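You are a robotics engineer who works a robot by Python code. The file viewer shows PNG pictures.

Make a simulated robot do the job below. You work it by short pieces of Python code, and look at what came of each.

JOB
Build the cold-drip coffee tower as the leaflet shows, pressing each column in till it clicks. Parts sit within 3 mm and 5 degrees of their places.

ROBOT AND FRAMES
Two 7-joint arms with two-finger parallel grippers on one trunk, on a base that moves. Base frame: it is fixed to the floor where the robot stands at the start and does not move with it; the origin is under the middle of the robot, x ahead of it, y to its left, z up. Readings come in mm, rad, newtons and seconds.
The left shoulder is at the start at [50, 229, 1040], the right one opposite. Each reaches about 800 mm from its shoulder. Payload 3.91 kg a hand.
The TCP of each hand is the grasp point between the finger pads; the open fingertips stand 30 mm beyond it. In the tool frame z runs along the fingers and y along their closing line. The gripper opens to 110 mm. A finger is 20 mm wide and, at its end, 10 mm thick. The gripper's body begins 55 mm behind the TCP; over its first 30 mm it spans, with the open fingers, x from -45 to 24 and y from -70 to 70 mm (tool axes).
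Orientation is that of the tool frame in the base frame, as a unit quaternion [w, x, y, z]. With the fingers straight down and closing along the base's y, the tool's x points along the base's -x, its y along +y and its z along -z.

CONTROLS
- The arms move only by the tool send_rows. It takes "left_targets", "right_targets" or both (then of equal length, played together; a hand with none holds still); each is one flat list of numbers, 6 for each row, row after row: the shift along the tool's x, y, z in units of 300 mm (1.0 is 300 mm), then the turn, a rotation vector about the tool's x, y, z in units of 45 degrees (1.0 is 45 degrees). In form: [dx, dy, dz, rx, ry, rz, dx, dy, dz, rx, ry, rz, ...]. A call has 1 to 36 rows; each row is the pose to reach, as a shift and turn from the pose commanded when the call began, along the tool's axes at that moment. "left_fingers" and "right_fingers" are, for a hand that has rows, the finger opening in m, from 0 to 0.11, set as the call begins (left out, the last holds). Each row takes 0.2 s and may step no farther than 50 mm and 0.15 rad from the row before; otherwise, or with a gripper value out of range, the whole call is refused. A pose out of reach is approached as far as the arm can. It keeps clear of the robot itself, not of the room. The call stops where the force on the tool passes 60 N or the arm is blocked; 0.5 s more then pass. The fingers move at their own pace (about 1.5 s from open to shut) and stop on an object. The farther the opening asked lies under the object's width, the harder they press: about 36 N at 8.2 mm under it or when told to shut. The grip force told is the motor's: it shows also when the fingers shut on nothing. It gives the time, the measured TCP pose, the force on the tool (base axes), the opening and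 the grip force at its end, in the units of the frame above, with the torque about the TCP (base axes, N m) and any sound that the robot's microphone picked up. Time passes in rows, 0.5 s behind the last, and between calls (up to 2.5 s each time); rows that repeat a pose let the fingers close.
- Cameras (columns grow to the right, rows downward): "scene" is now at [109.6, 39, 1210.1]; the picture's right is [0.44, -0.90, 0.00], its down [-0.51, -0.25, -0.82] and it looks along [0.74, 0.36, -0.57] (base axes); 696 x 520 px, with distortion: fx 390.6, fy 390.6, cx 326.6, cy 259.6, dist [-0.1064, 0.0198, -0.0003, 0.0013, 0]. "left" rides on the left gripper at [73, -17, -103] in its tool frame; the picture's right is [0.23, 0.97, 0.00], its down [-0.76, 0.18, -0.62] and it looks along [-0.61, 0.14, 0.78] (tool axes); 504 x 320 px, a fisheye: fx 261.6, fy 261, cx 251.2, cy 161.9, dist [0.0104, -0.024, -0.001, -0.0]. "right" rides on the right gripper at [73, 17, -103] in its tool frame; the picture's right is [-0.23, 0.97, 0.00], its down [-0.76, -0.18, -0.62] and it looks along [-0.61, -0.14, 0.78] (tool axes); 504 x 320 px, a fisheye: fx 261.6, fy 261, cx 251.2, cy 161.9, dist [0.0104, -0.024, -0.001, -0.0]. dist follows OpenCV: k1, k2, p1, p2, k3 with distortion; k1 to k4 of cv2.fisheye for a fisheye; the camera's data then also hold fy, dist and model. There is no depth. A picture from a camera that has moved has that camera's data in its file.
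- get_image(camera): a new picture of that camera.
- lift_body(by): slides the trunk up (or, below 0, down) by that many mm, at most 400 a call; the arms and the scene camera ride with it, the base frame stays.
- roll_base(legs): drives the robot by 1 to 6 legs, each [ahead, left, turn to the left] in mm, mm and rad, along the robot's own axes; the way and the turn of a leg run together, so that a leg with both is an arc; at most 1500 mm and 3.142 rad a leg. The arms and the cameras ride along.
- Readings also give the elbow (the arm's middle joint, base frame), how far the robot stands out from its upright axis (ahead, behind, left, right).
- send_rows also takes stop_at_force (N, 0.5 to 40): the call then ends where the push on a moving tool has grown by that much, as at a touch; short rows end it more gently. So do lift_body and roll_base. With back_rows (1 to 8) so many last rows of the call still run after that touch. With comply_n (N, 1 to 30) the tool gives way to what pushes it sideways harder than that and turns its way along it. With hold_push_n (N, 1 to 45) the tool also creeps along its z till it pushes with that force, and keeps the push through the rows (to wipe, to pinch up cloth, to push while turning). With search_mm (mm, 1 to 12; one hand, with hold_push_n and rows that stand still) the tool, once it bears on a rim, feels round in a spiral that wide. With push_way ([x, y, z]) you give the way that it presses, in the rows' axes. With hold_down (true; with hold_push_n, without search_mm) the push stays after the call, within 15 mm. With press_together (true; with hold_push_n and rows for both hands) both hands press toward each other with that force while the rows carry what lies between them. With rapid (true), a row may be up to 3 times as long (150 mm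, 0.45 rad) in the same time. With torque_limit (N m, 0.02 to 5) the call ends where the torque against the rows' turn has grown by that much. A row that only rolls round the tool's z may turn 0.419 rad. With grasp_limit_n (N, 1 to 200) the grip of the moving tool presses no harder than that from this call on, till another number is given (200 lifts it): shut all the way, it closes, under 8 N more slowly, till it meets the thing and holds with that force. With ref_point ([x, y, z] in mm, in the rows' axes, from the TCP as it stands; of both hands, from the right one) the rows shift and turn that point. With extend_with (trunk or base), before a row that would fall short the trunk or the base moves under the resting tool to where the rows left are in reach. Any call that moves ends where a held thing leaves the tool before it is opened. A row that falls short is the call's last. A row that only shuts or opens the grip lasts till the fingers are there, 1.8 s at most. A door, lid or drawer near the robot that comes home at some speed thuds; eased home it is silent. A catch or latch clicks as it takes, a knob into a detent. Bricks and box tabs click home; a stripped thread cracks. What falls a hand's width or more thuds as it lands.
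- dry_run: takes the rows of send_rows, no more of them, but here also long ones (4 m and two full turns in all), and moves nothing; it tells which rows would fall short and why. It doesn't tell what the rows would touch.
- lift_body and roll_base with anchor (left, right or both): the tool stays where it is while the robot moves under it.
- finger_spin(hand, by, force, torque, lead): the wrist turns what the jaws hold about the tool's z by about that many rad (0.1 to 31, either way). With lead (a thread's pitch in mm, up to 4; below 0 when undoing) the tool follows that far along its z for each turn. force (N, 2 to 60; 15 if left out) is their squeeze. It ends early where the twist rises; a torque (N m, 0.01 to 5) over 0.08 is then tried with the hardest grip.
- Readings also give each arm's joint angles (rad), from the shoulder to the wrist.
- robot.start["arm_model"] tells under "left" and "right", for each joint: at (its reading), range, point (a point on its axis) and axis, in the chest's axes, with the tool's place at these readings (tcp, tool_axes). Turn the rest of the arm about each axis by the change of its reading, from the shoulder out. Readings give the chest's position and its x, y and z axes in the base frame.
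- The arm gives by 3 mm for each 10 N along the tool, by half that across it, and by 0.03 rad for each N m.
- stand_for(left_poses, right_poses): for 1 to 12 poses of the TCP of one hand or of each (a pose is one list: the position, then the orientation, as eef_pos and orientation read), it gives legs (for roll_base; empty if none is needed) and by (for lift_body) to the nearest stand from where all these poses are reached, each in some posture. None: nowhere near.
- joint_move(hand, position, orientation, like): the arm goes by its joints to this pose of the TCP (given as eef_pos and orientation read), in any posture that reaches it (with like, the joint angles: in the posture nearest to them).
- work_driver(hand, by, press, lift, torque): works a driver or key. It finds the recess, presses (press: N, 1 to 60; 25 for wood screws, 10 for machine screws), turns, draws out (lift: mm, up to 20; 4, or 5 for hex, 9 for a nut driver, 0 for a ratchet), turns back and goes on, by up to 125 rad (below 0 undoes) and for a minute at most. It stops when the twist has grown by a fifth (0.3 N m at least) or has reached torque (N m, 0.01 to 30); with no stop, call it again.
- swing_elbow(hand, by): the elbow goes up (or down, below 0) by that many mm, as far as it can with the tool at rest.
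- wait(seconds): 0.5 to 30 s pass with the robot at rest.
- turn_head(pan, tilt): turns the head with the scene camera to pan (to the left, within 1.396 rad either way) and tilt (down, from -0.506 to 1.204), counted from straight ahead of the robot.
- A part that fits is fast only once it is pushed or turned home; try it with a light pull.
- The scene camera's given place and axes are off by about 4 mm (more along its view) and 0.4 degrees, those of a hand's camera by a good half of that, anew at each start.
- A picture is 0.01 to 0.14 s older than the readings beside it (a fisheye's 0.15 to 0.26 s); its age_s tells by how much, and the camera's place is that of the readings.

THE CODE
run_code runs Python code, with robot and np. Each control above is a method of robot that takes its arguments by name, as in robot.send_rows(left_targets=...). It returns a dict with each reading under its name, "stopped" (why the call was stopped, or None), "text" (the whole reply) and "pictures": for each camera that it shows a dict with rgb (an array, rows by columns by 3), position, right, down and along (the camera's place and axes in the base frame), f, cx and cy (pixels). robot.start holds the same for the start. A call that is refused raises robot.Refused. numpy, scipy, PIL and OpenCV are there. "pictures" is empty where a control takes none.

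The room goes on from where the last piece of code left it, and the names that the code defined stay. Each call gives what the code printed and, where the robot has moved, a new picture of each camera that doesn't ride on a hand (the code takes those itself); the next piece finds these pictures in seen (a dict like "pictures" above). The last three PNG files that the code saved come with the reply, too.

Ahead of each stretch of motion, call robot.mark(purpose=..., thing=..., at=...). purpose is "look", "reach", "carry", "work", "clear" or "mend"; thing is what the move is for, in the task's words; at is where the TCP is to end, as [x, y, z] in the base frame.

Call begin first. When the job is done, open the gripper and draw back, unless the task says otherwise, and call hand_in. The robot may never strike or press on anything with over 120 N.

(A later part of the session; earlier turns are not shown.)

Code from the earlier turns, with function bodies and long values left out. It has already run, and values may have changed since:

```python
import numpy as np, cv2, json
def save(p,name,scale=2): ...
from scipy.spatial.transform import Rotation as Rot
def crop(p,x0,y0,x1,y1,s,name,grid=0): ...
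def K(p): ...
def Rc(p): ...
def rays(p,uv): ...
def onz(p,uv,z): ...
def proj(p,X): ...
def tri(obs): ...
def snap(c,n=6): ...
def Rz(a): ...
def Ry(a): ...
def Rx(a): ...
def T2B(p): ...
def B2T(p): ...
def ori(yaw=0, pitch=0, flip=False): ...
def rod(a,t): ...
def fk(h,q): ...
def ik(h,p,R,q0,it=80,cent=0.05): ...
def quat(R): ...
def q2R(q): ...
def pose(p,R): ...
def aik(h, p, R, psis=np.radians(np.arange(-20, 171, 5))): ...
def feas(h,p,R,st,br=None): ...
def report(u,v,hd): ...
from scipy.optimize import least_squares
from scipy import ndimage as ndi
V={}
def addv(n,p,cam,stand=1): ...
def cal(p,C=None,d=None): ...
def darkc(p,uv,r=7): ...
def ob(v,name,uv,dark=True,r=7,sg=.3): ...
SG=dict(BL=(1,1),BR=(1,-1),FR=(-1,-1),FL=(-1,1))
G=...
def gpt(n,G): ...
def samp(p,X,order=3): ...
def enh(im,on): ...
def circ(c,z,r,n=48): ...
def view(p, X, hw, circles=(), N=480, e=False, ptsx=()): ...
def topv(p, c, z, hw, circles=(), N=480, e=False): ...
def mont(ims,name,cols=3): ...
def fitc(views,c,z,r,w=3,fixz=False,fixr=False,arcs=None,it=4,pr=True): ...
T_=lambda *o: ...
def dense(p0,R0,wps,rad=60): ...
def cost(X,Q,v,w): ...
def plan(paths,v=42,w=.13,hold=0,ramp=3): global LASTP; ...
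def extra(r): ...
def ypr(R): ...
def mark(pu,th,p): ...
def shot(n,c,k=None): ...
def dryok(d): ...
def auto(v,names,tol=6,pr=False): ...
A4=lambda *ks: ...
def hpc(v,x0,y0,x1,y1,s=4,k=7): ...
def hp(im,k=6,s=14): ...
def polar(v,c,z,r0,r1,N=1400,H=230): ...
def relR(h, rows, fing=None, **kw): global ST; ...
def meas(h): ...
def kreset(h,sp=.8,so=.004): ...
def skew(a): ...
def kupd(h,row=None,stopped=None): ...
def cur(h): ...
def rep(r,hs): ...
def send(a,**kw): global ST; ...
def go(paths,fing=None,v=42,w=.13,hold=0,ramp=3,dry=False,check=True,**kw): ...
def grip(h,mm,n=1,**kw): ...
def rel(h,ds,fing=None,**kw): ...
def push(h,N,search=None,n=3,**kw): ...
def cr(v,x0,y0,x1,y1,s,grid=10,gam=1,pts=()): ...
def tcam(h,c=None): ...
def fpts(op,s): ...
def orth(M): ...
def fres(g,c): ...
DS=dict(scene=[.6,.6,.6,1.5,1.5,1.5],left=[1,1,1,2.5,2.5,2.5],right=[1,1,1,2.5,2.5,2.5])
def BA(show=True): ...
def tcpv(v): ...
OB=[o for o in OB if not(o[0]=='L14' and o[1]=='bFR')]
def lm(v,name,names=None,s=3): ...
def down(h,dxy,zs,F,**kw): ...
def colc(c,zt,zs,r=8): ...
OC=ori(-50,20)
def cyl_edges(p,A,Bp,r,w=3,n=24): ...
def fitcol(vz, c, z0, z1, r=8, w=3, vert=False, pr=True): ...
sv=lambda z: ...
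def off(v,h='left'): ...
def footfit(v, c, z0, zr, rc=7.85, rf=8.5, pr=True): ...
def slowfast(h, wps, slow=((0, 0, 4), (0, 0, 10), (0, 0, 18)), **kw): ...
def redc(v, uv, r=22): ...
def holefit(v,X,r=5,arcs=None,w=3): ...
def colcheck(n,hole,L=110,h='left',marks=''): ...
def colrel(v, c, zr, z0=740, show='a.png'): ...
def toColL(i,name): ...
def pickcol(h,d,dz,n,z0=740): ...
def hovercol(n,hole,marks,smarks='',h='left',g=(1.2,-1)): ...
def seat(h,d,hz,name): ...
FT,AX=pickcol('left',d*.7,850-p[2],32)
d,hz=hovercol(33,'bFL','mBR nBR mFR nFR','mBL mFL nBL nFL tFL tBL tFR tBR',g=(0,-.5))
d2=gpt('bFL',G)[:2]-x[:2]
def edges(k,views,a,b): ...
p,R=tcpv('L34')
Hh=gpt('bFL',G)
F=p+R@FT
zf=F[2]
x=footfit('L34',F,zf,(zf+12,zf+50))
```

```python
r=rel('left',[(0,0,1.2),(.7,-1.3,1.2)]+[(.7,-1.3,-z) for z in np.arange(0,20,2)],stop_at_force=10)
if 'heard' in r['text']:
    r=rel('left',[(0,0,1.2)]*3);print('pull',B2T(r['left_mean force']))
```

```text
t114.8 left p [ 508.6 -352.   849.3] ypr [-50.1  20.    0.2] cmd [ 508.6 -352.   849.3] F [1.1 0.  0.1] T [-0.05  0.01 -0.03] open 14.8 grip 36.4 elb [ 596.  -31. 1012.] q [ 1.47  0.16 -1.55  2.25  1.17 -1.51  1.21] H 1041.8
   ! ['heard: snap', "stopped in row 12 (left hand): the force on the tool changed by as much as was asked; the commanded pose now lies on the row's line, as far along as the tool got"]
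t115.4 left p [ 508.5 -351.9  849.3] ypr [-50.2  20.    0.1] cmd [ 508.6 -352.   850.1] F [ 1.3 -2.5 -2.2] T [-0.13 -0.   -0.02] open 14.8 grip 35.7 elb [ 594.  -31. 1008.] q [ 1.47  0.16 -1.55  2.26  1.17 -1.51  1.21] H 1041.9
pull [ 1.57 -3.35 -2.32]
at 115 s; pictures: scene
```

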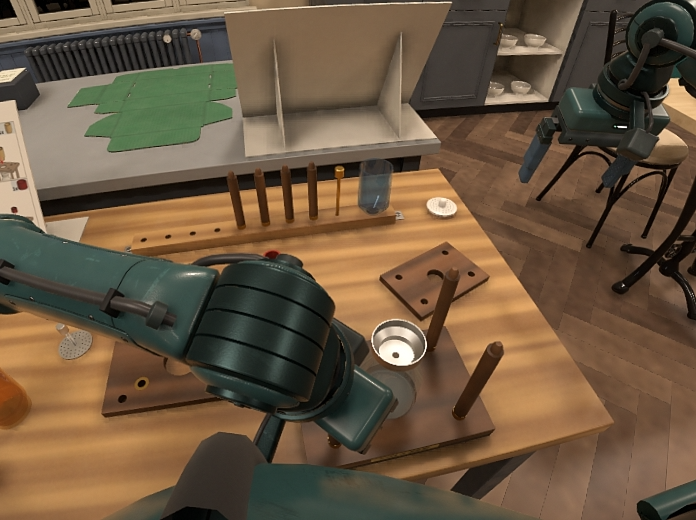

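```python
p,R=cur('left');mark('clear','fourth long column',(*p[:2],935));grip('left',34)
gm=G['m'];OM=ori(-90+np.degrees(gm[3]));tm=gm[:3]+Rz(gm[3])@[44.5,0,0]
mark('reach','middle plate',(*tm[:2],752))
go(dict(left=[((*p[:2],950),OC,25),((600,-230,940),ori(-70,10),60),((*tm[:2],850),OM,60),((*tm[:2],772),OM)]),fing=dict(left=58))
shot('L35','left');shot('S35','scene');lm('L35','c.png',A4('m','n','t')+['scr3','lidh'],2)
for s in SG:
    Hh=gpt('b'+s,G);print(s,Hh,proj(V['S35'],Hh+[0,0,150]))
mont([view('S35',gpt('b'+s,G)+[0,0,145],18,[(gpt('b'+s,G),883.5,7.9),(gpt('b'+s,G),893.5,2.5)],N=370) for s in SG],'a.png',4)
```

```text
t116.4 left p [ 508.5 -351.9  849.3] ypr [-50.1  20.    0. ] cmd [ 508.6 -352.   850.1] F [-0.1  0.2  0.7] T [ 0.03  0.02 -0.05] open 33.7 grip 0.1 elb [ 595.  -33. 1013.] q [ 1.47  0.16 -1.55  2.25  1.17 -1.51  1.21] H 1041.9
t119.7 left p [ 704.4 -169.8  774.5] ypr [-90.6  -0.2   0.1] cmd [ 704.2 -170.2  773. ] F [ 0.2  0.6 -0.2] T [-0.04 -0.01 -0.03] open 57.7 grip 0.1 elb [553.  87. 975.] q [ 1.31  0.57 -1.47  1.69  1.35 -1.55 -0.48] H 1041.3
BL [ 603.46 -350.91  743.77] [[315.7  290.78]]
BR [ 604.22 -501.16  743.77] [[454.67 268.33]]
FR [ 508.12 -501.65  743.77] [[498.55 343.35]]
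FL [ 507.36 -351.39  743.77] [[336.49 376.18]]
at 120 s; pictures: scene, c.png, a.png
```

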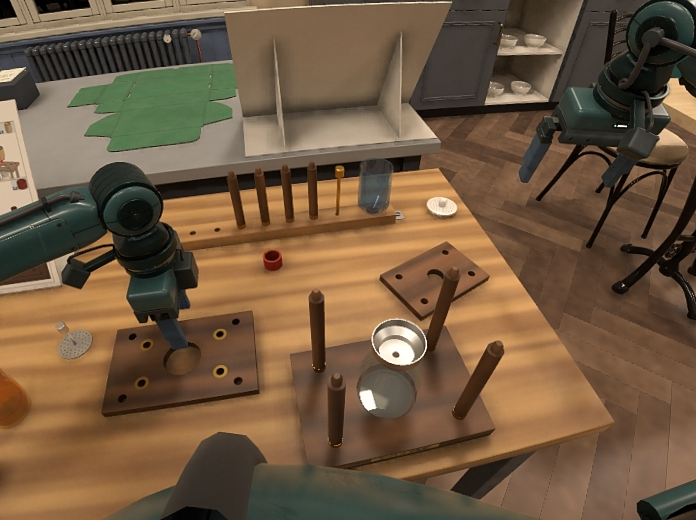

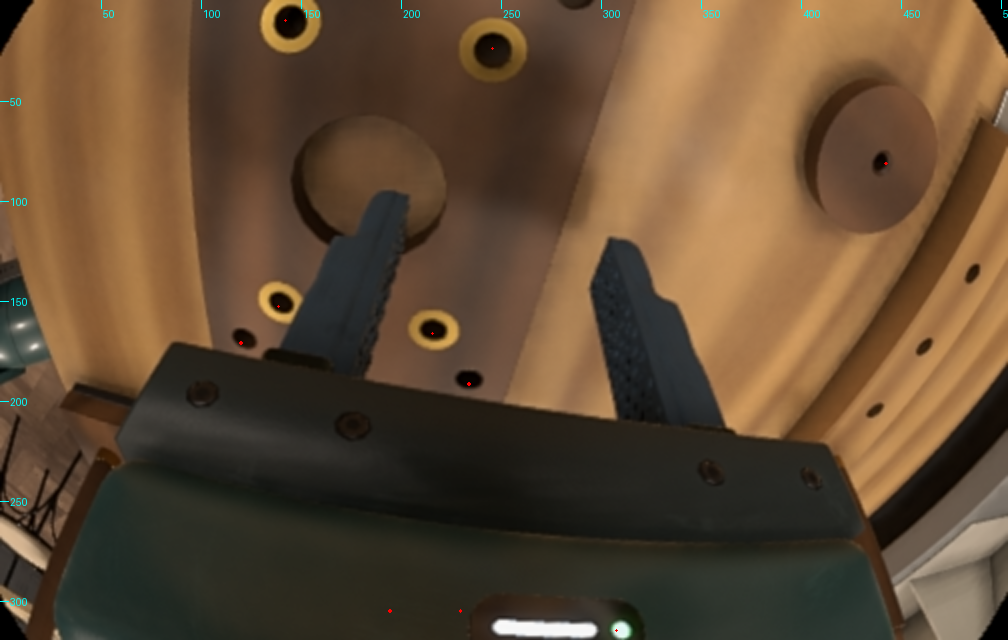

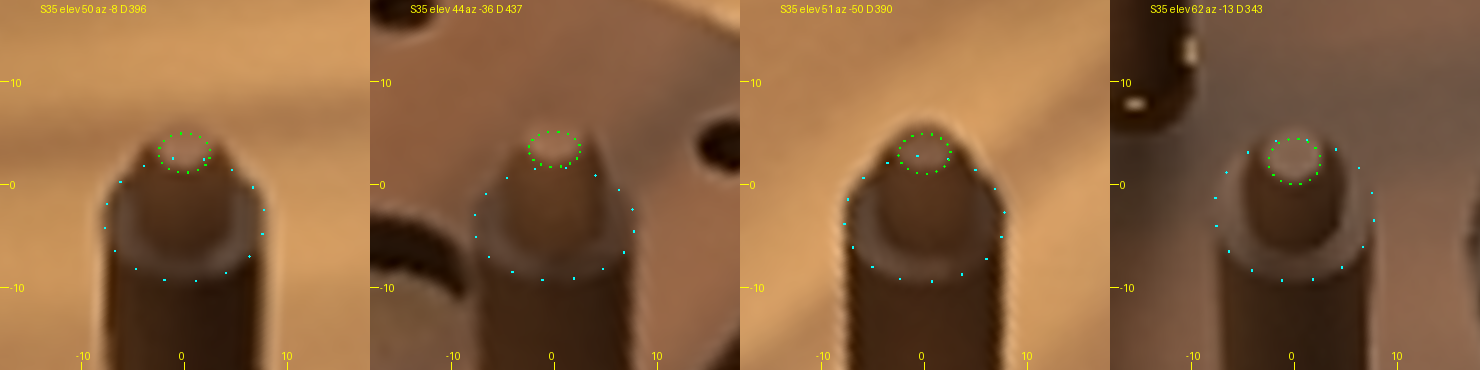

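```python
auto('L35','nBL nFL nBR nFR mBR mFR lidh');auto('S35',A4('m','n','t'));BA()
gm=G['m'].copy();p,R=tcpv('L35');tm=gm[:3]+Rz(gm[3])@[44.5,0,0]+[0,0,22];d=tm-p;print(p,ypr(R),np.degrees(gm[3]),d,V['L35']['d'])
assert np.abs(d[:2]).max()<4
rel('left',[d*[.5,.5,.2],d*[.7,.7,.5],d*[.7,.7,.75],d*[.7,.7,.9],d*[.7,.7,1]],stop_at_force=6)
shot('L36','left');auto('L36','nBL nFL nBR lidh',pr=True);BA(False);p,R=tcpv('L36');print(p,ypr(R),tm-p)
lm('L36','c.png',A4('m','n')+['lidh'],2)
```

```text
b [555.7135, -426.3049, 743.7687, 0.005] [0.43 0.38 0.74 0.  ]
m [659.5618, -170.153, 730.4532, -0.0073] [0.51 0.39 0.76 0.  ]
t [735.4364, -565.9503, 730.6661, 0.377] [0.64 0.52 0.83 0.  ]
sp [48.0496, 75.1212, 29.9995, 52.0499] [0.08 0.1  0.05 0.08]
ra [495.4617, 229.2741, 729.2858] [0.92 0.91 1.73]
scr2 [643.2632, 245.0281, 723.1864] [2.15 0.95 2.84]
lidh [829.0615, -110.4856, 732.6732] [0.91 0.54 0.97]
rb [495.1625, 159.2267, 730.2012] [0.84 0.76 1.53]
scr1 [642.8579, 141.5617, 722.6227] [1.24 0.76 1.62]
tc [459.1646, -707.5564, 712.7313] [1.12 2.72 2.63]
tl [468.8821, 493.8939, 717.8995] [1.42 7.56 5.9 ]
fg [9.4935, 29.8303, 55.6837, -24.1882, -24.3356, -23.9169, -21.4434, 23.3935, 45.2952, 24.8577, -63.9179] [0.1  0.31 0.27 0.47 0.47 0.48 0.46 0.37 0.36 0.21 0.56]
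scr3 [902.2285, -561.7038, 724.3875] [2.03 1.03 1.77]
scene [ 4.89  1.94  2.77 -4.45 -1.04  8.73] [0.53 0.67 0.75 1.16 0.97 0.83]
left [-0.31 -0.81 -2.4  -5.47 -0.16 -1.04] [0.16 0.27 0.73 1.2  0.98 0.75]
right [ 1.93 -3.77  3.27  2.11  1.1  -2.51] [0.22 0.3  0.71 1.79 1.56 1.11]
stand0 [-0.43  0.39  0.17 -0.33 -0.18 -0.31] [0.76 0.96 0.57 0.86 0.84 1.28]
L22 rms 0.37 max 0.81 scr3 [-0.15 -0.93 -0.44  1.23  1.94 -1.33]
S30 rms 0.44 max 1.87 mBR [-0.03 -0.05 -0.07 -0.1  -0.01 -0.08]
S34 rms 0.38 max 1.30 nBL [ 0.01 -0.02  0.28  0.05  0.56 -0.27]
[ 704.81 -169.86  778.21] [-90.51  -0.04   0.17] -0.4194808101652183 [ -0.75  -0.62 -25.76] [-0.02  1.07 -3.25 -1.25  0.85 -1.37]
t121.2 left p [ 703.7 -170.4  749.9] ypr [-90.6  -0.2   0.1] cmd [ 703.7 -170.6  747.7] F [-0.2  0.6  3.7] T [-0.05  0.14 -0.01] open 57.7 grip 0.4 elb [549.  90. 963.] q [ 1.27  0.56 -1.49  1.67  1.31 -1.51 -0.49] H 1041.4
L36 nBL [-0.33  5.08]
L36 nFL [0.45 4.24]
L36 nBR [-1.17  7.74]
skip L36 nBR [-1.17  7.74]
L36 lidh [-1.15  3.85]
[ 703.48 -169.82  750.04] [-90.51  -0.01   0.11] [ 0.58 -0.66  2.41]
at 121 s; pictures: scene, c.png
```

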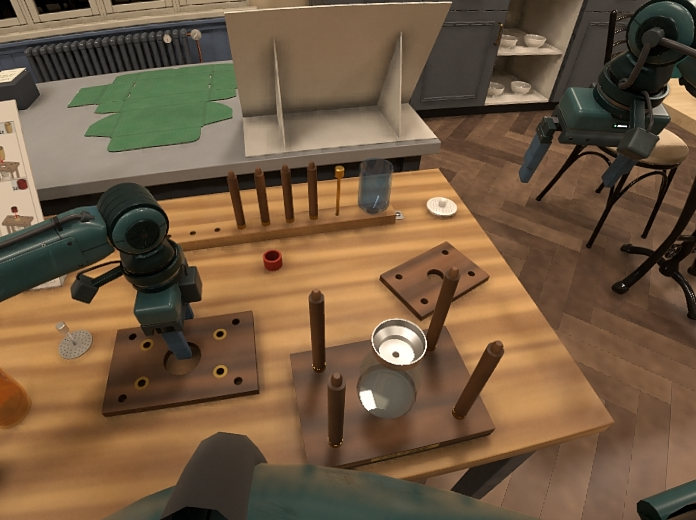

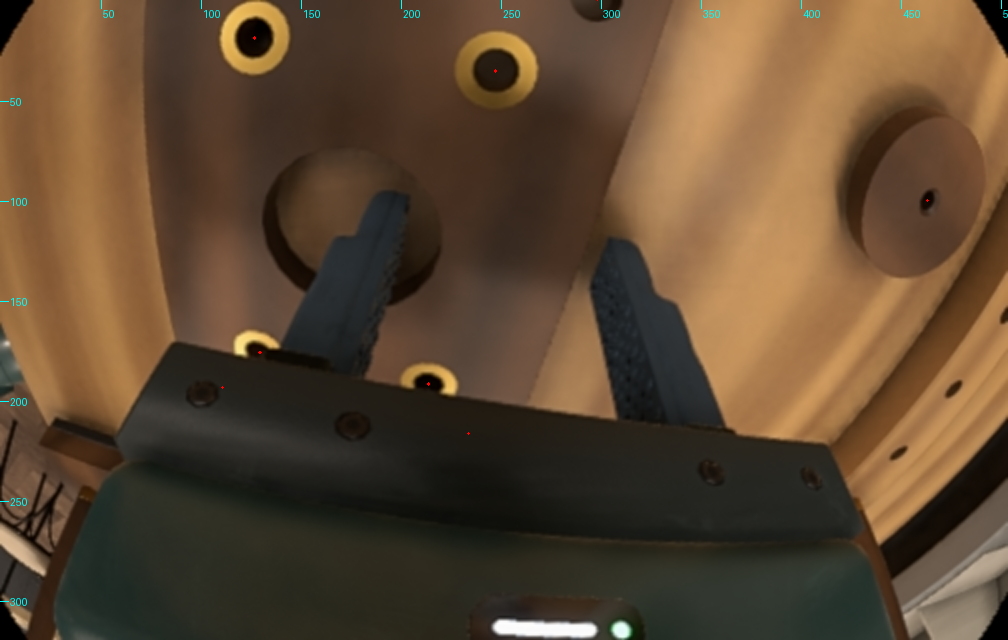

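```python
OB=[o for o in OB if (o[0],o[1]) not in(('S30','mBR'),('S34','nBL'))]
rel('left',[(.3,-.3,3.6)]*4,fing=0)
def platefit(obs,g0,fix=False):
    # obs: (view, local xyz, uv); returns position and rotation of the plate's top face
    def f(x):
        R=Rot.from_rotvec(x[3:]).as_matrix()
        return np.concatenate([(proj(V[v],x[:3]+R@l)[0]-uv)/.3 for v,l,uv in obs]+[x[3:5]/(.001 if fix else .02),[(x[2]-g0[2])/(.5 if fix else 3)]])
    s=least_squares(f,np.r_[g0[:3],0,0,g0[3]]);print('plate',s.x[:3],np.degrees(s.x[3:]),'max px',abs(s.fun[:-3]).max()*.3);return s.x[:3],Rot.from_rotvec(s.x[3:]).as_matrix()
def loc(n):
    a,b=G['sp'][:2] if n[0] in'mMb' else G['sp'][2:];s=SG[n[1:]];return np.array([s[0]*a,s[1]*b,0])
def pobs(v,names,c,R):
    out=[]
    for n in names.split():
        X=c+R@loc(n);uv=proj(V[v],X)[0];rp=np.linalg.norm(proj(V[v],circ(X,X[2],5))-uv,axis=1).max();out.append((v,loc(n),darkc(V[v],uv,int(rp+3.5))))
    return out
shot('L37','left');V['L37']['d']=V['L36']['d']*.3;cal(V['L37']);p,R=tcpv('L37');print(p)
c,Rp=platefit(pobs('L37','nBL nFL',G['m'][:3],Rz(G['m'][3])),G['m'],True)
lm('L37','c.png',A4('m','n')+['lidh'],2)
```

```text
t122.3 left p [ 705.9 -170.4  751.9] ypr [-90.6  -0.    0. ] cmd [ 704.5 -170.8  751.5] F [ 0.5  0.4 -0.3] T [-0.01  0.02 -0.01] open 38.4 grip 35.5 elb [548.  85. 962.] q [ 1.27  0.56 -1.49  1.67  1.31 -1.52 -0.49] H 1041.3
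[ 703.83 -168.74  752.07]
plate [ 658.17 -169.21  730.84] [ 0.    0.   -0.58] max px 0.08180739322885701
at 122 s; pictures: scene, c.png
```

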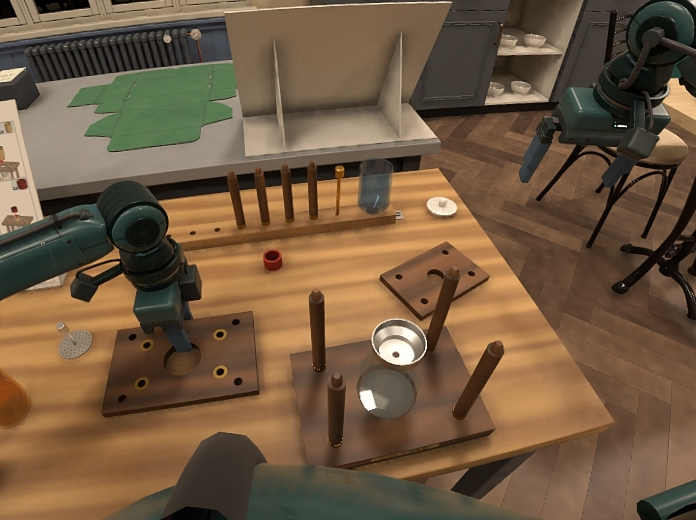

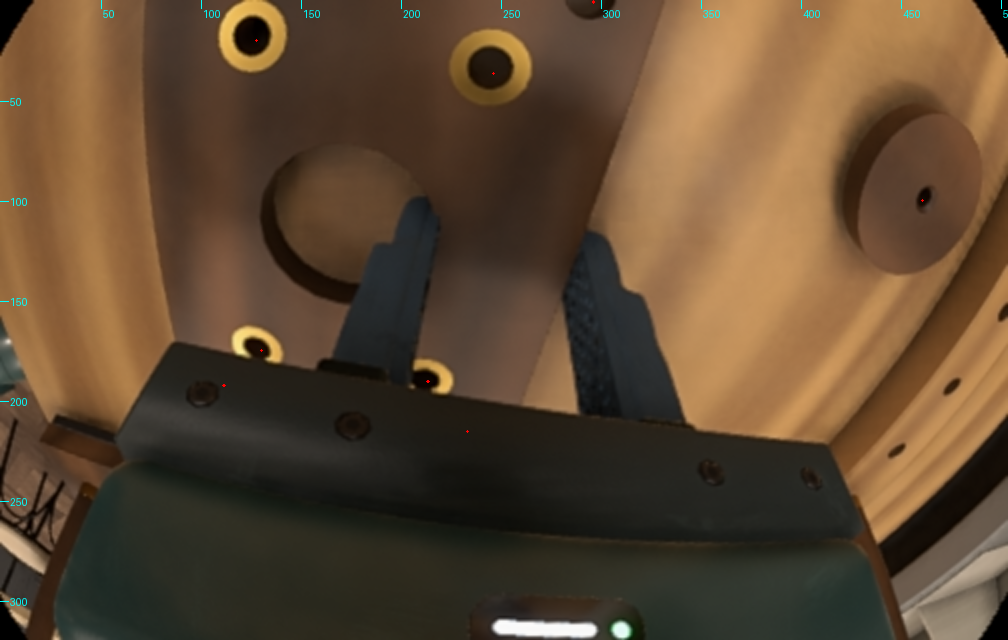

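```python
PH=(R.T@(c-p),R.T@Rp)
def plate_target(z,g=None):
    g=G['b'] if g is None else g;R=Rz(g[3])@PH[1].T;return np.r_[g[:2],z]-R@PH[0],R
t,Rt=plate_target(893.5);mark('carry','middle plate',t)
p,R=cur('left')
slowfast('left',[((*p[:2],830),R,40),((690,-205,958),R)],slow=((0,0,3),(0,0,10)),v=32)
shot('L38','left');shot('S38','scene');auto('S38',A4('t'));auto('L38','lidh');BA(False)
p,R=tcpv('L38');c0,R0_=p+R@PH[0],R@PH[1]
def showp(v,c,R,name,s=2):
    H,W=V[v]['rgb'].shape[:2];cr(v,0,0,W,H,s,50,pts=proj(V[v],[c+R@loc(n) for n in A4('m','n')])).save(name)
showp('L38',c0,R0_,'a.png');showp('S38',c0,R0_,'b.png')
```

```text
t125.2 left p [ 689.6 -205.3  956.6] ypr [-90.5  -0.1   0.1] cmd [ 689.9 -205.1  957.7] F [ 0.   0.7 -2.1] T [ 0.01 -0.08 -0.04] open 38.4 grip 35.4 elb [ 568.   65. 1085.] q [ 1.72  0.48 -1.43  1.68  1.72 -1.77 -0.36] H 1041.8
at 125 s; pictures: scene, a.png, b.png
```

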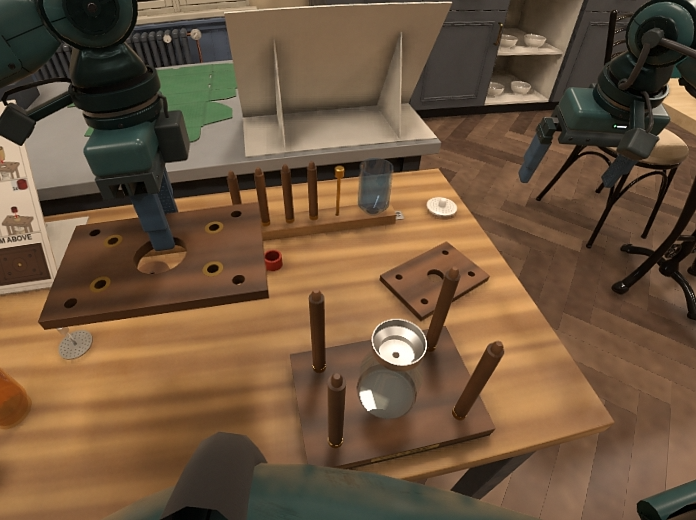

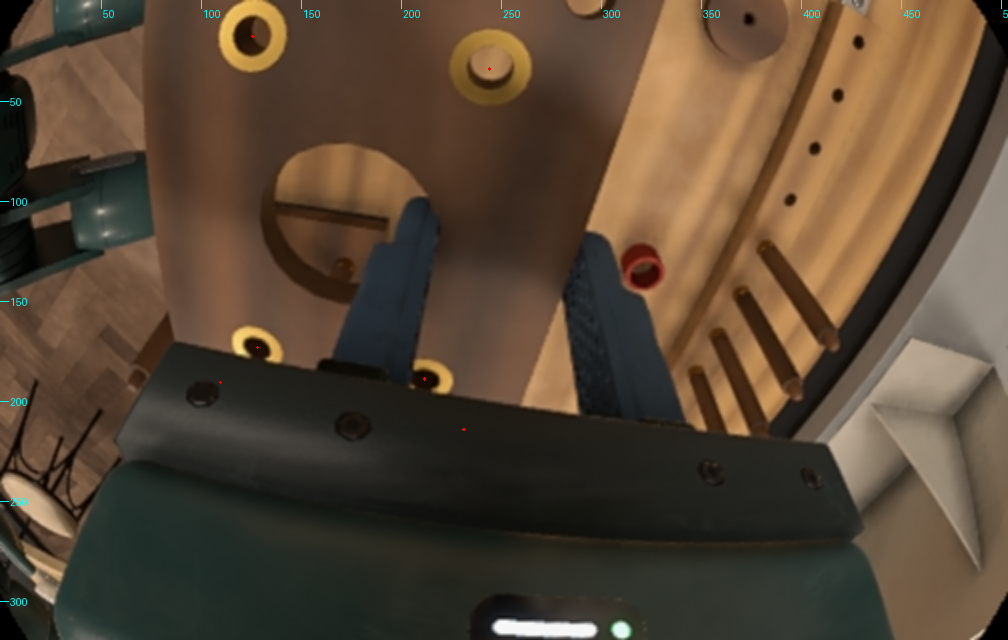

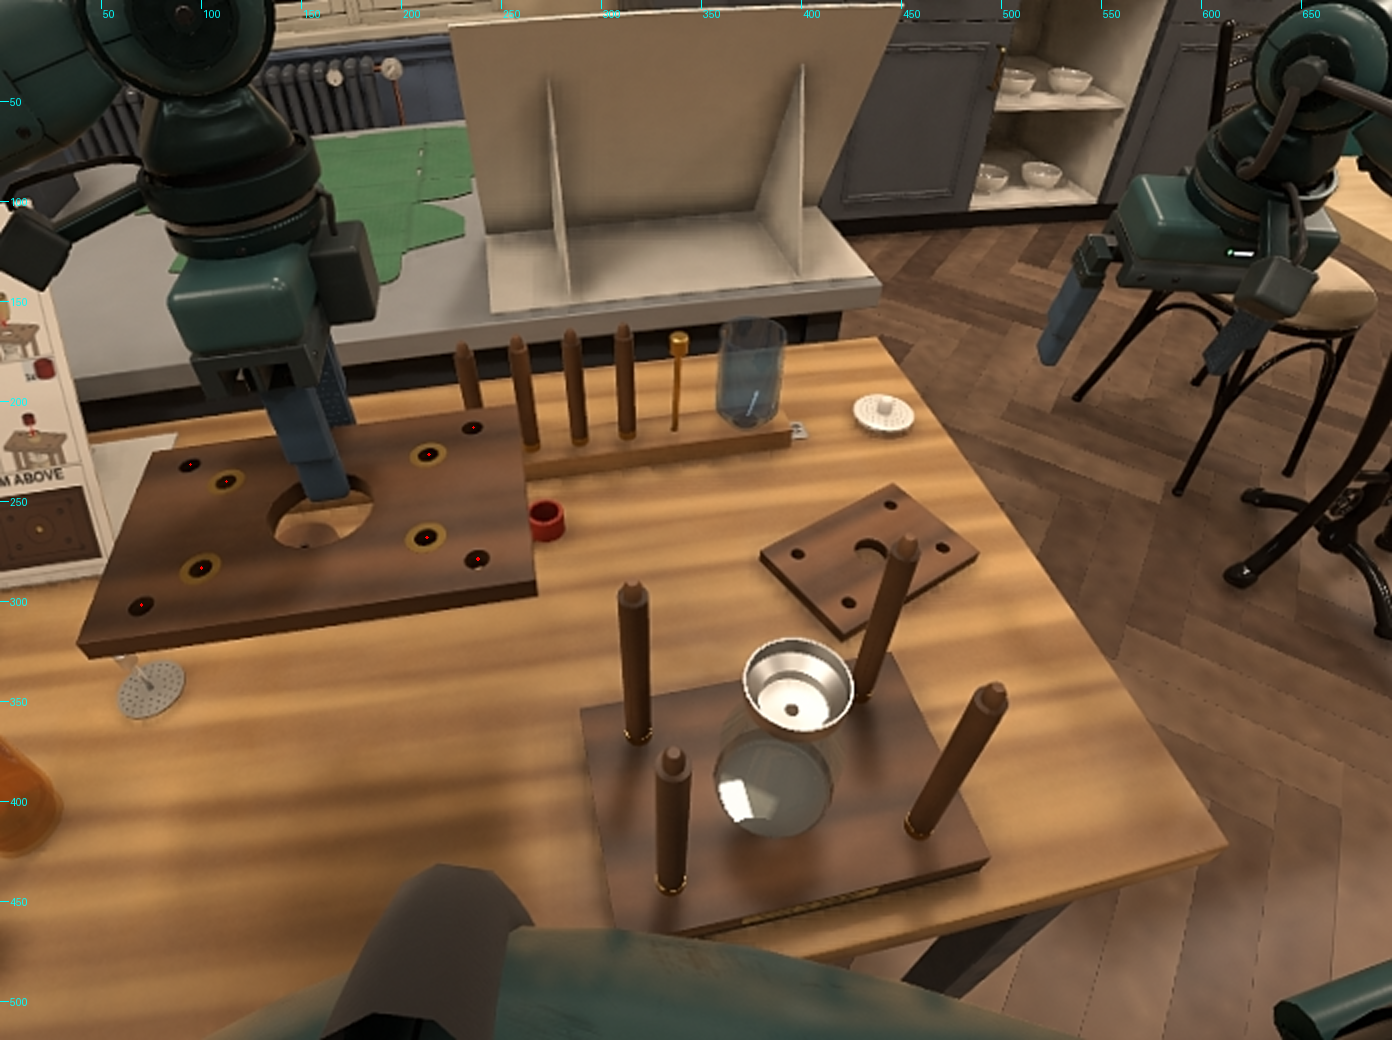

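```python
platefit(pobs('S38','mBL mBR mFR mFL nBL nBR nFR nFL',c0,R0_),np.r_[c0,0]);print(c0,Rot.from_matrix(R0_).as_rotvec(degrees=True))
t,Rt=plate_target(912)
go(dict(left=[((*t[:2],958),Rt,15),(t,Rt)]),v=30)
shot('L39','left');shot('S39','scene')
p,R=tcpv('L39');c0,R0_=p+R@PH[0],R@PH[1];print(c0,Rot.from_matrix(R0_).as_rotvec(degrees=True))
showp('L39',c0,R0_,'a.png');showp('S39',c0,R0_,'b.png')
```

```text
plate [ 644.34 -205.67  935.66] [-0.1  -0.06 -0.57] max px 0.30466972251332436
[ 644.41 -206.12  935.96] [ 0.15 -0.06 -0.57]
t127.9 left p [ 600.8 -425.2  932.2] ypr [-89.5   0.1  -0.1] cmd [ 601.1 -425.2  933. ] F [-0.7 -0.3 -1.6] T [-0.   -0.09  0.  ] open 38.4 grip 35.6 elb [ 592. -124. 1092.] q [ 1.73 -0.14 -1.47  1.45  1.72 -1.67  0.04] H 1041.7
[ 556.42 -426.55  912.17] [-0.12  0.11  0.49]
at 128 s; pictures: scene, a.png, b.png
```

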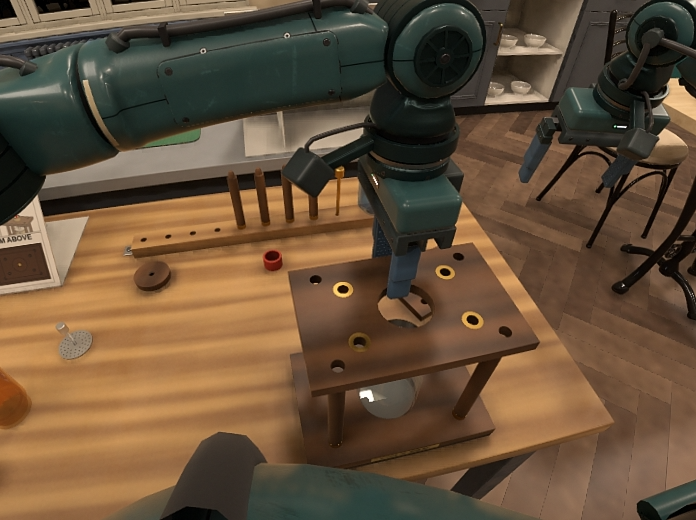

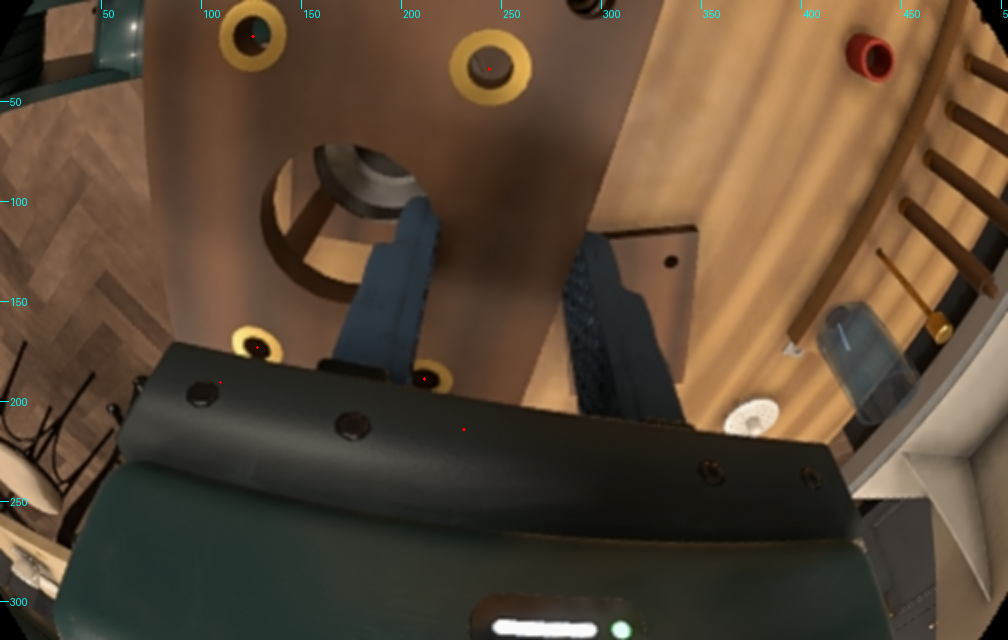

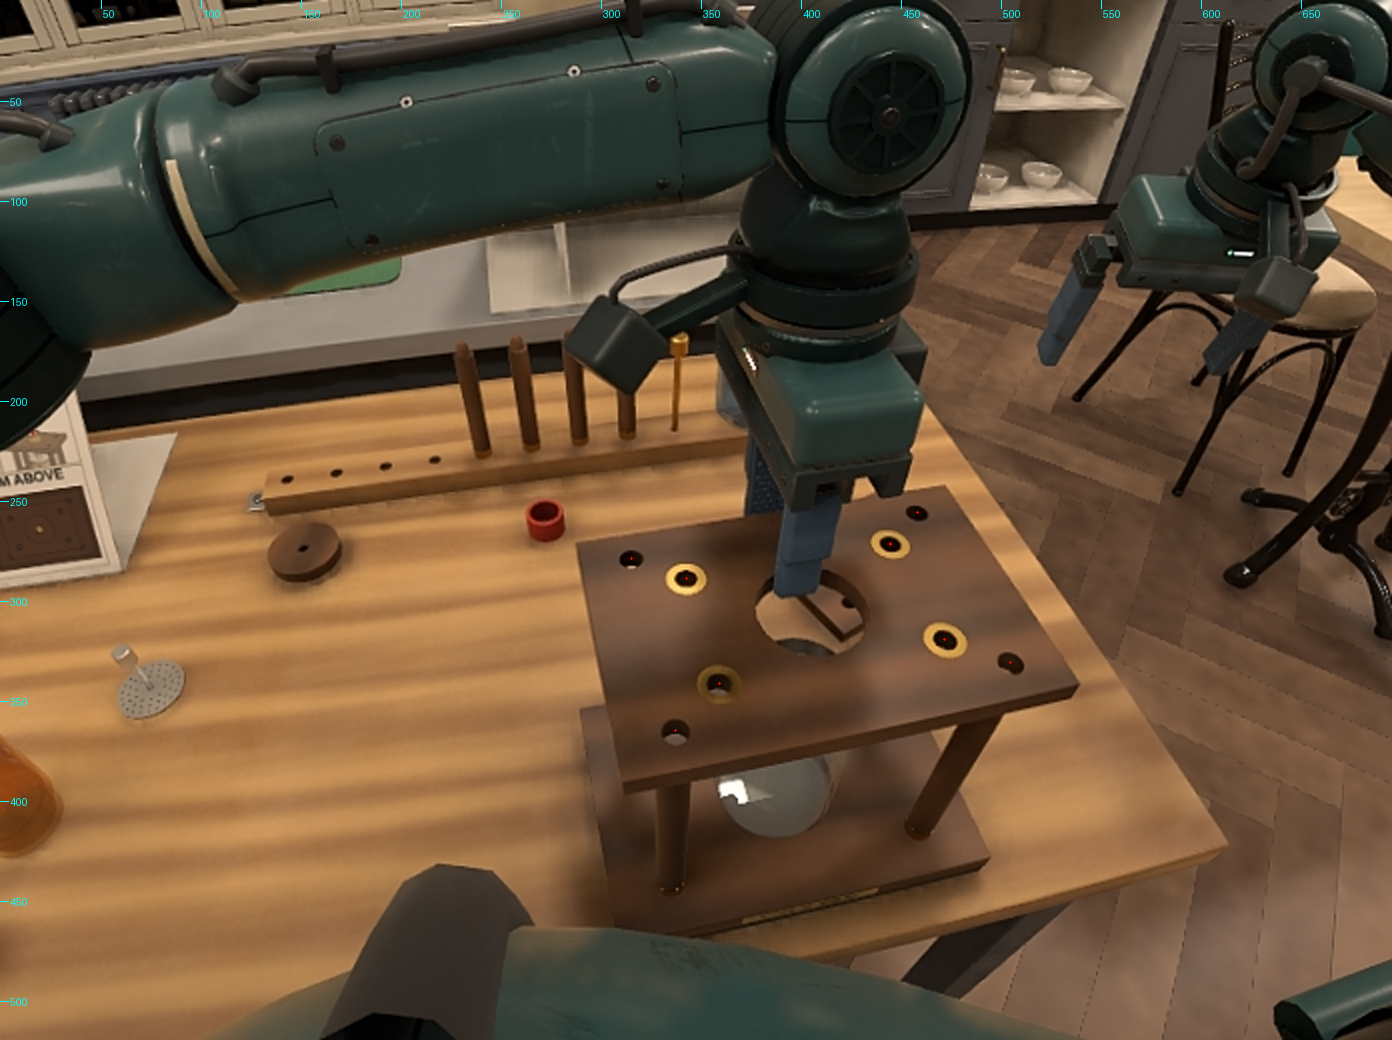

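```python
REFP=[((128,250),724),((143.5,239.5),740),((217,229.5),740),((612,424),720),((60,285),722),((87,217),722),((291,354),743.7),((493,429),743.7),((399,214),724),((438,169),720),((20,263),760),((133,256),720)]
def regscene(v,ref='S38',pr=False):
    g0=V[ref]['f32'].mean(2).astype(np.float32);g1=V[v]['f32'].mean(2).astype(np.float32);X=[];U=[];V[v]['d']=np.zeros(6);cal(V[v])
    for uv,z in REFP:
        P3=onz(V[ref],uv,z)[0];u1=proj(V[v],P3)[0]
        a=cv2.resize(cv2.getRectSubPix(g0,(15,15),tuple(map(float,uv))),None,fx=8,fy=8,interpolation=cv2.INTER_CUBIC);b=cv2.resize(cv2.getRectSubPix(g1,(23,23),tuple(map(float,u1))),None,fx=8,fy=8,interpolation=cv2.INTER_CUBIC)
        m=cv2.matchTemplate(b,a,cv2.TM_CCOEFF_NORMED);_,mx,_,l=cv2.minMaxLoc(m)
        if mx>.93:X.append(P3);U.append(u1+np.array(l)/8-4)
    s=least_squares(lambda d:np.r_[((proj(cal(dict(V[v]),None,d),X)-U)/.15).ravel(),d/DS['scene']],np.zeros(6),loss='soft_l1');V[v]['d']=s.x;cal(V[v])
    print('reg',v,len(X),s.x,'max px %.2f'%(abs(s.fun[:-6]).max()*.15))
regscene('S39')
def robs(v,names,c,R):
    out=[]
    for n in names.split():
        X=c+R@loc(n);x=fitc([v],X,X[2],9.6 if n[0]=='n' else 5.25,w=2.2,fixz=True,fixr=n[0]!='n',pr=False);out.append((v,loc(n),proj(V[v],x[:3])[0]))
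    return out
c1,R1=platefit(robs('S39','nBL nBR nFR nFL mBR mFR mBL mFL',c0,R0_),np.r_[c0,0]);print(G['b'][:2]-c1[:2],np.degrees(G['b'][3]))
for s in SG:
    X=gpt('b'+s,G);x=fitc(['S38'],X,893.5,2.6,w=1.5,fixz=True,pr=False);print(s,x[:2]-X[:2],x[3],'peg-hole',x[:2]-(c1+R1@loc('m'+s))[:2])
```

```text
reg S39 5 [-0.05  0.03 -0.08  0.18  0.43  0.01] max px 0.09
plate [ 556.47 -426.8   911.78] [0.03 0.21 0.71] max px 0.5213241764288341
[-1.04  0.54] 0.27028291514948255
BL [ 0.4  -0.05] 2.0459278243145134 peg-hole [-0.06  0.13]
BR [ 1.72 -0.96] 2.6625424281037686 peg-hole [ 0.11 -0.8 ]
FR [ 0.98 -1.24] 2.848509147230627 peg-hole [-0.63 -0.33]
FL [ 0.99 -0.22] 2.6894632354629913 peg-hole [0.53 0.7 ]
at 128 s; pictures: none, as the robot has not moved
```

```python
down('left',(-.3,0),[2,5]+list(np.arange(7,26,1.6)),6)
shot('L40','left');shot('S40','scene');regscene('S40')
p,R=tcpv('L40');c0,R0_=p+R@PH[0],R@PH[1];print(c0,Rot.from_matrix(R0_).as_rotvec(degrees=True))
c1,R1=platefit(robs('S40','nBL nBR nFR nFL',c0,R0_),np.r_[c0,0])
cr('S40',280,230,550,470,4,50).save('a.png');showp('L40',c0,R0_,'b.png')
```

```text
t131.0 left p [ 601.2 -424.6  916.2] ypr [-89.5   0.1  -0.1] cmd [ 601.2 -424.6  916.2] F [-0.1 -0.3  0.7] T [-0.01 -0.1   0.  ] open 38.4 grip 35.5 elb [ 591. -123. 1081.] q [ 1.7  -0.14 -1.49  1.46  1.69 -1.65  0.04] H 1041.6
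   ! ["stopped in row 13 (left hand): the force on the tool changed by as much as was asked; the commanded pose now lies on the row's line, as far along as the tool got"]
reg S40 5 [-0.1  -0.01  0.    0.2   0.38 -0.15] max px 0.12
[ 554.38 -425.11  897.14] [-0.08  0.13  0.42]
plate [ 555.44 -425.71  896.76] [0.1  0.62 0.38] max px 0.22628983128635127
at 131 s; pictures: scene, a.png, b.png
```

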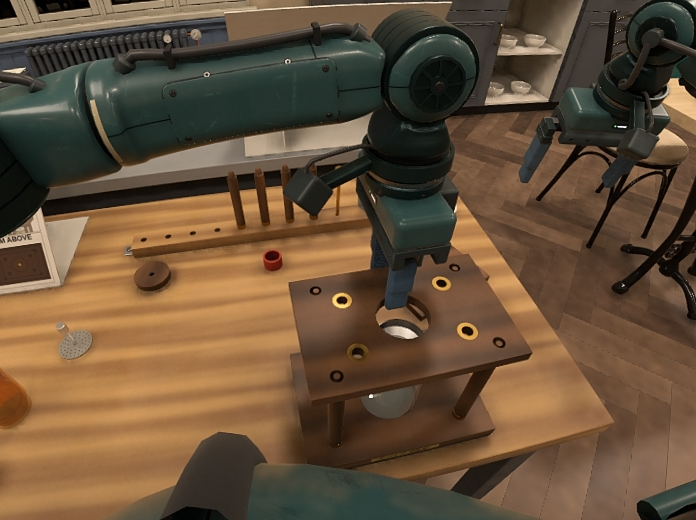

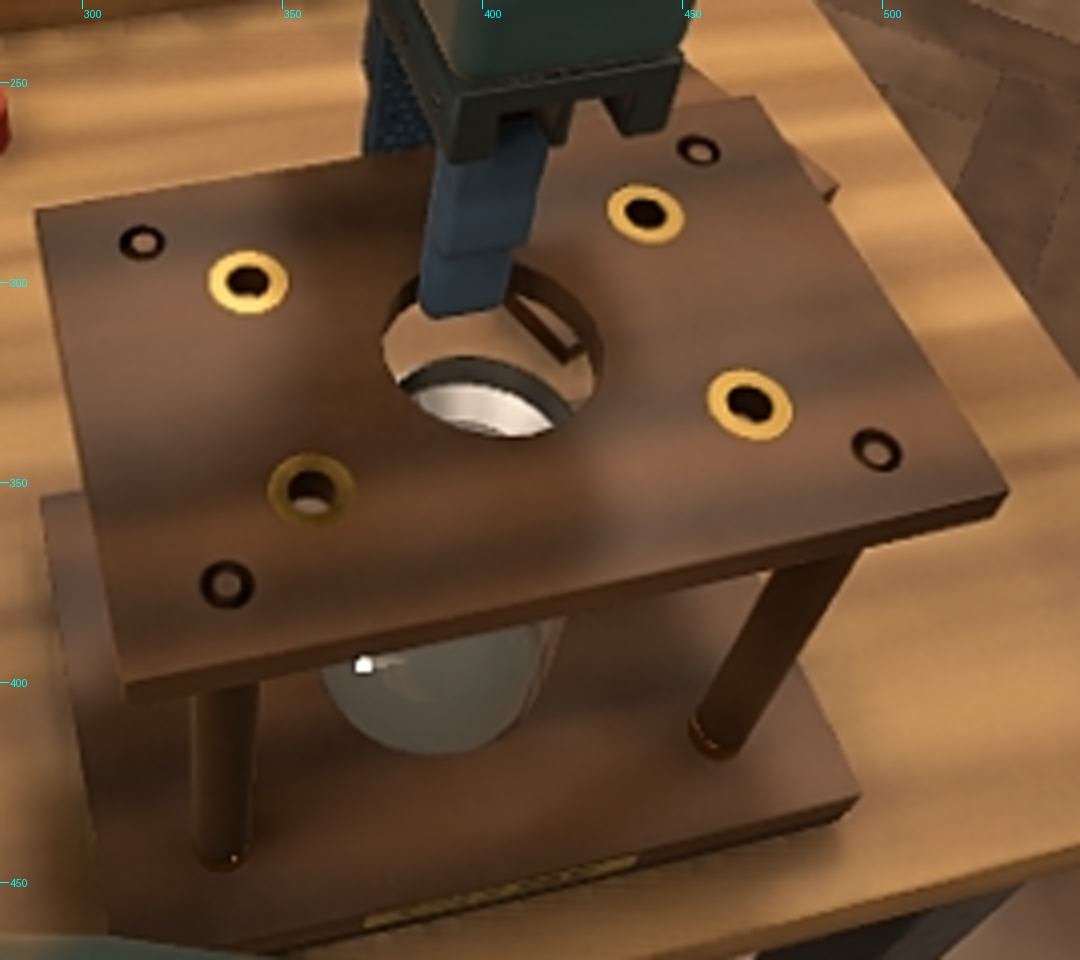

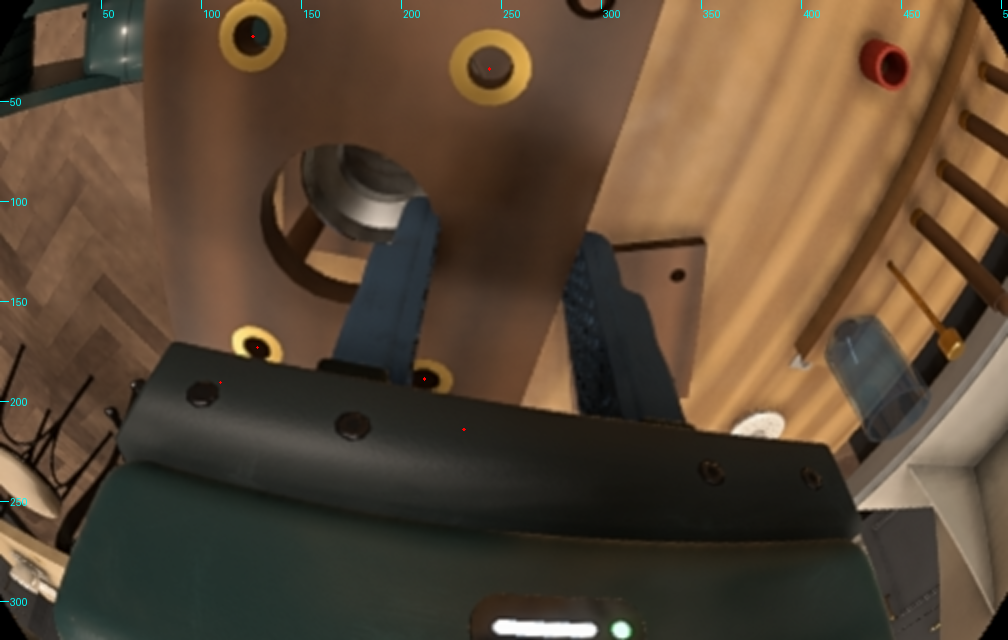

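```python
p,R=cur('left');mark('work','middle plate',p)
down('left',(0,0),list(np.arange(1.2,10,1.2)),12)
shot('L41','left');shot('S41','scene');regscene('S41')
p,R=tcpv('L41');c0,R0_=p+R@PH[0],R@PH[1];print(c0,Rot.from_matrix(R0_).as_rotvec(degrees=True))
c1,R1=platefit(robs('S41','nBL nBR nFR nFL',c0,R0_),np.r_[c0,0])
mont([view('S41',c1+R1@loc('m'+s),9,[(c1+R1@loc('m'+s),c1[2],5.25)],N=370) for s in SG],'a.png',4)
```

```text
t132.8 left p [ 601.4 -424.9  916.2] ypr [-89.5   0.1  -0.1] cmd [ 601.4 -424.9  916.2] F [ 1.  -0.2  0.7] T [-0.01 -0.13  0.  ] open 38.4 grip 35.4 elb [ 591. -128. 1082.] q [ 1.7  -0.14 -1.49  1.46  1.69 -1.65  0.04] H 1041.5
   ! ["stopped in row 7 (left hand): the force on the tool changed by as much as was asked; the commanded pose now lies on the row's line, as far along as the tool got"]
reg S41 5 [ 0.03  0.04  0.04  0.26  0.25 -0.11] max px 0.11
[ 554.47 -425.41  897.14] [-0.09  0.12  0.43]
plate [ 555.65 -426.02  896.63] [-0.02  0.74  0.34] max px 0.2165141960610413
at 133 s; pictures: scene, a.png
```

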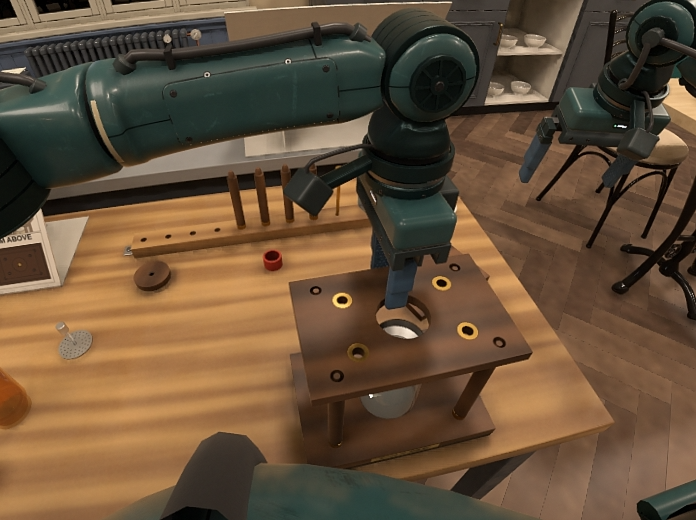

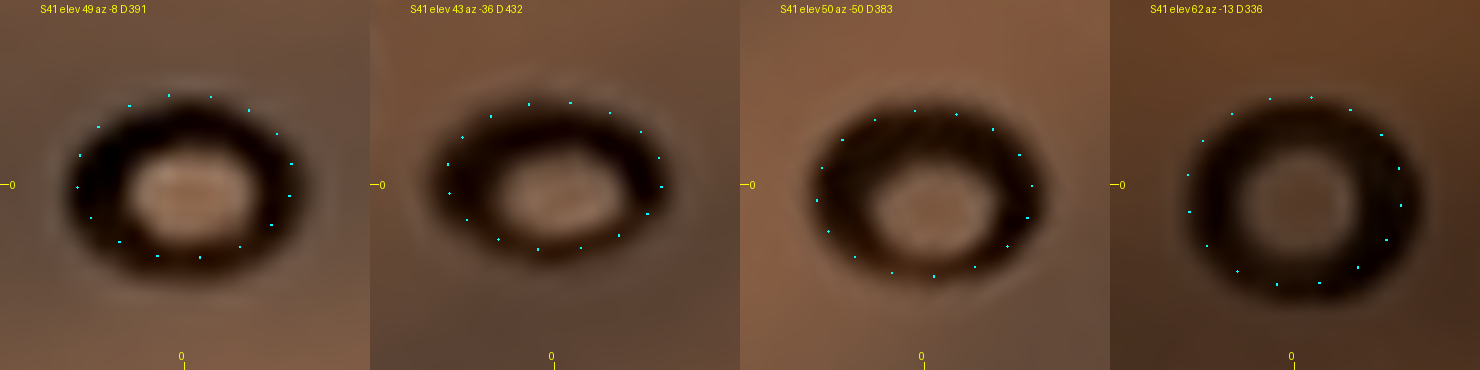

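```python
CH=fitc(['S0','S2'],(625.5,60.5),801,27.5,w=2)
p,R=cur('left');mark('clear','middle plate',(*p[:2],960));grip('left',56)
mark('reach','amber coffee chamber',(*CH[:2],790))
p,R=cur('left')
go(dict(left=[((*p[:2],965),R,25),((615,-250,955),ori(-75),80),((*CH[:2],900),ori(-45),50),((*CH[:2],850),)]))
shot('L42','left');shot('S42','scene');regscene('S42')
x=fitc(['L42'],CH,CH[2],27.5,w=3,fixz=True);p,R=tcpv('L42');print(p)
mont([view(v,(*CH[:2],760),60,[(x,x[2],x[3]),(x,720,24.5),(x,732,28)],N=500) for v in('L42','L3','S2')],'a.png');lm('L42','b.png',['scr1','scr2','lidh'],2)
```

```text
circle ['S0', 'S2'] [624.13  59.88 800.68  27.39] n 137 med 0.47
t133.6 left p [ 601.3 -425.   916.3] ypr [-89.5   0.1  -0.1] cmd [ 601.4 -424.9  916.2] F [ 0.5 -0.7 -0.5] T [-0.01  0.04  0.02] open 56.5 grip 0.1 elb [ 591. -128. 1082.] q [ 1.7  -0.14 -1.49  1.46  1.69 -1.65  0.04] H 1041.7
t137.4 left p [623.4  63.8 850.9] ypr [-44.9   0.2  -0.1] cmd [623.7  61.6 850.4] F [-1.   0.7 -1.3] T [-0.    0.01  0.03] open 56.5 grip 0.0 elb [ 376.  234. 1033.] q [ 1.45  1.34 -1.44  2.02  1.55 -1.59 -0.11] H 1042.1
reg S42 7 [-0.04 -0.07 -0.03  0.17  0.22 -0.07] max px 0.12
circle ['L42'] [624.04  59.33 800.68  27.5 ] n 68 med 0.33
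[622.23  61.62 852.27]
at 137 s; pictures: scene, a.png, b.png
```

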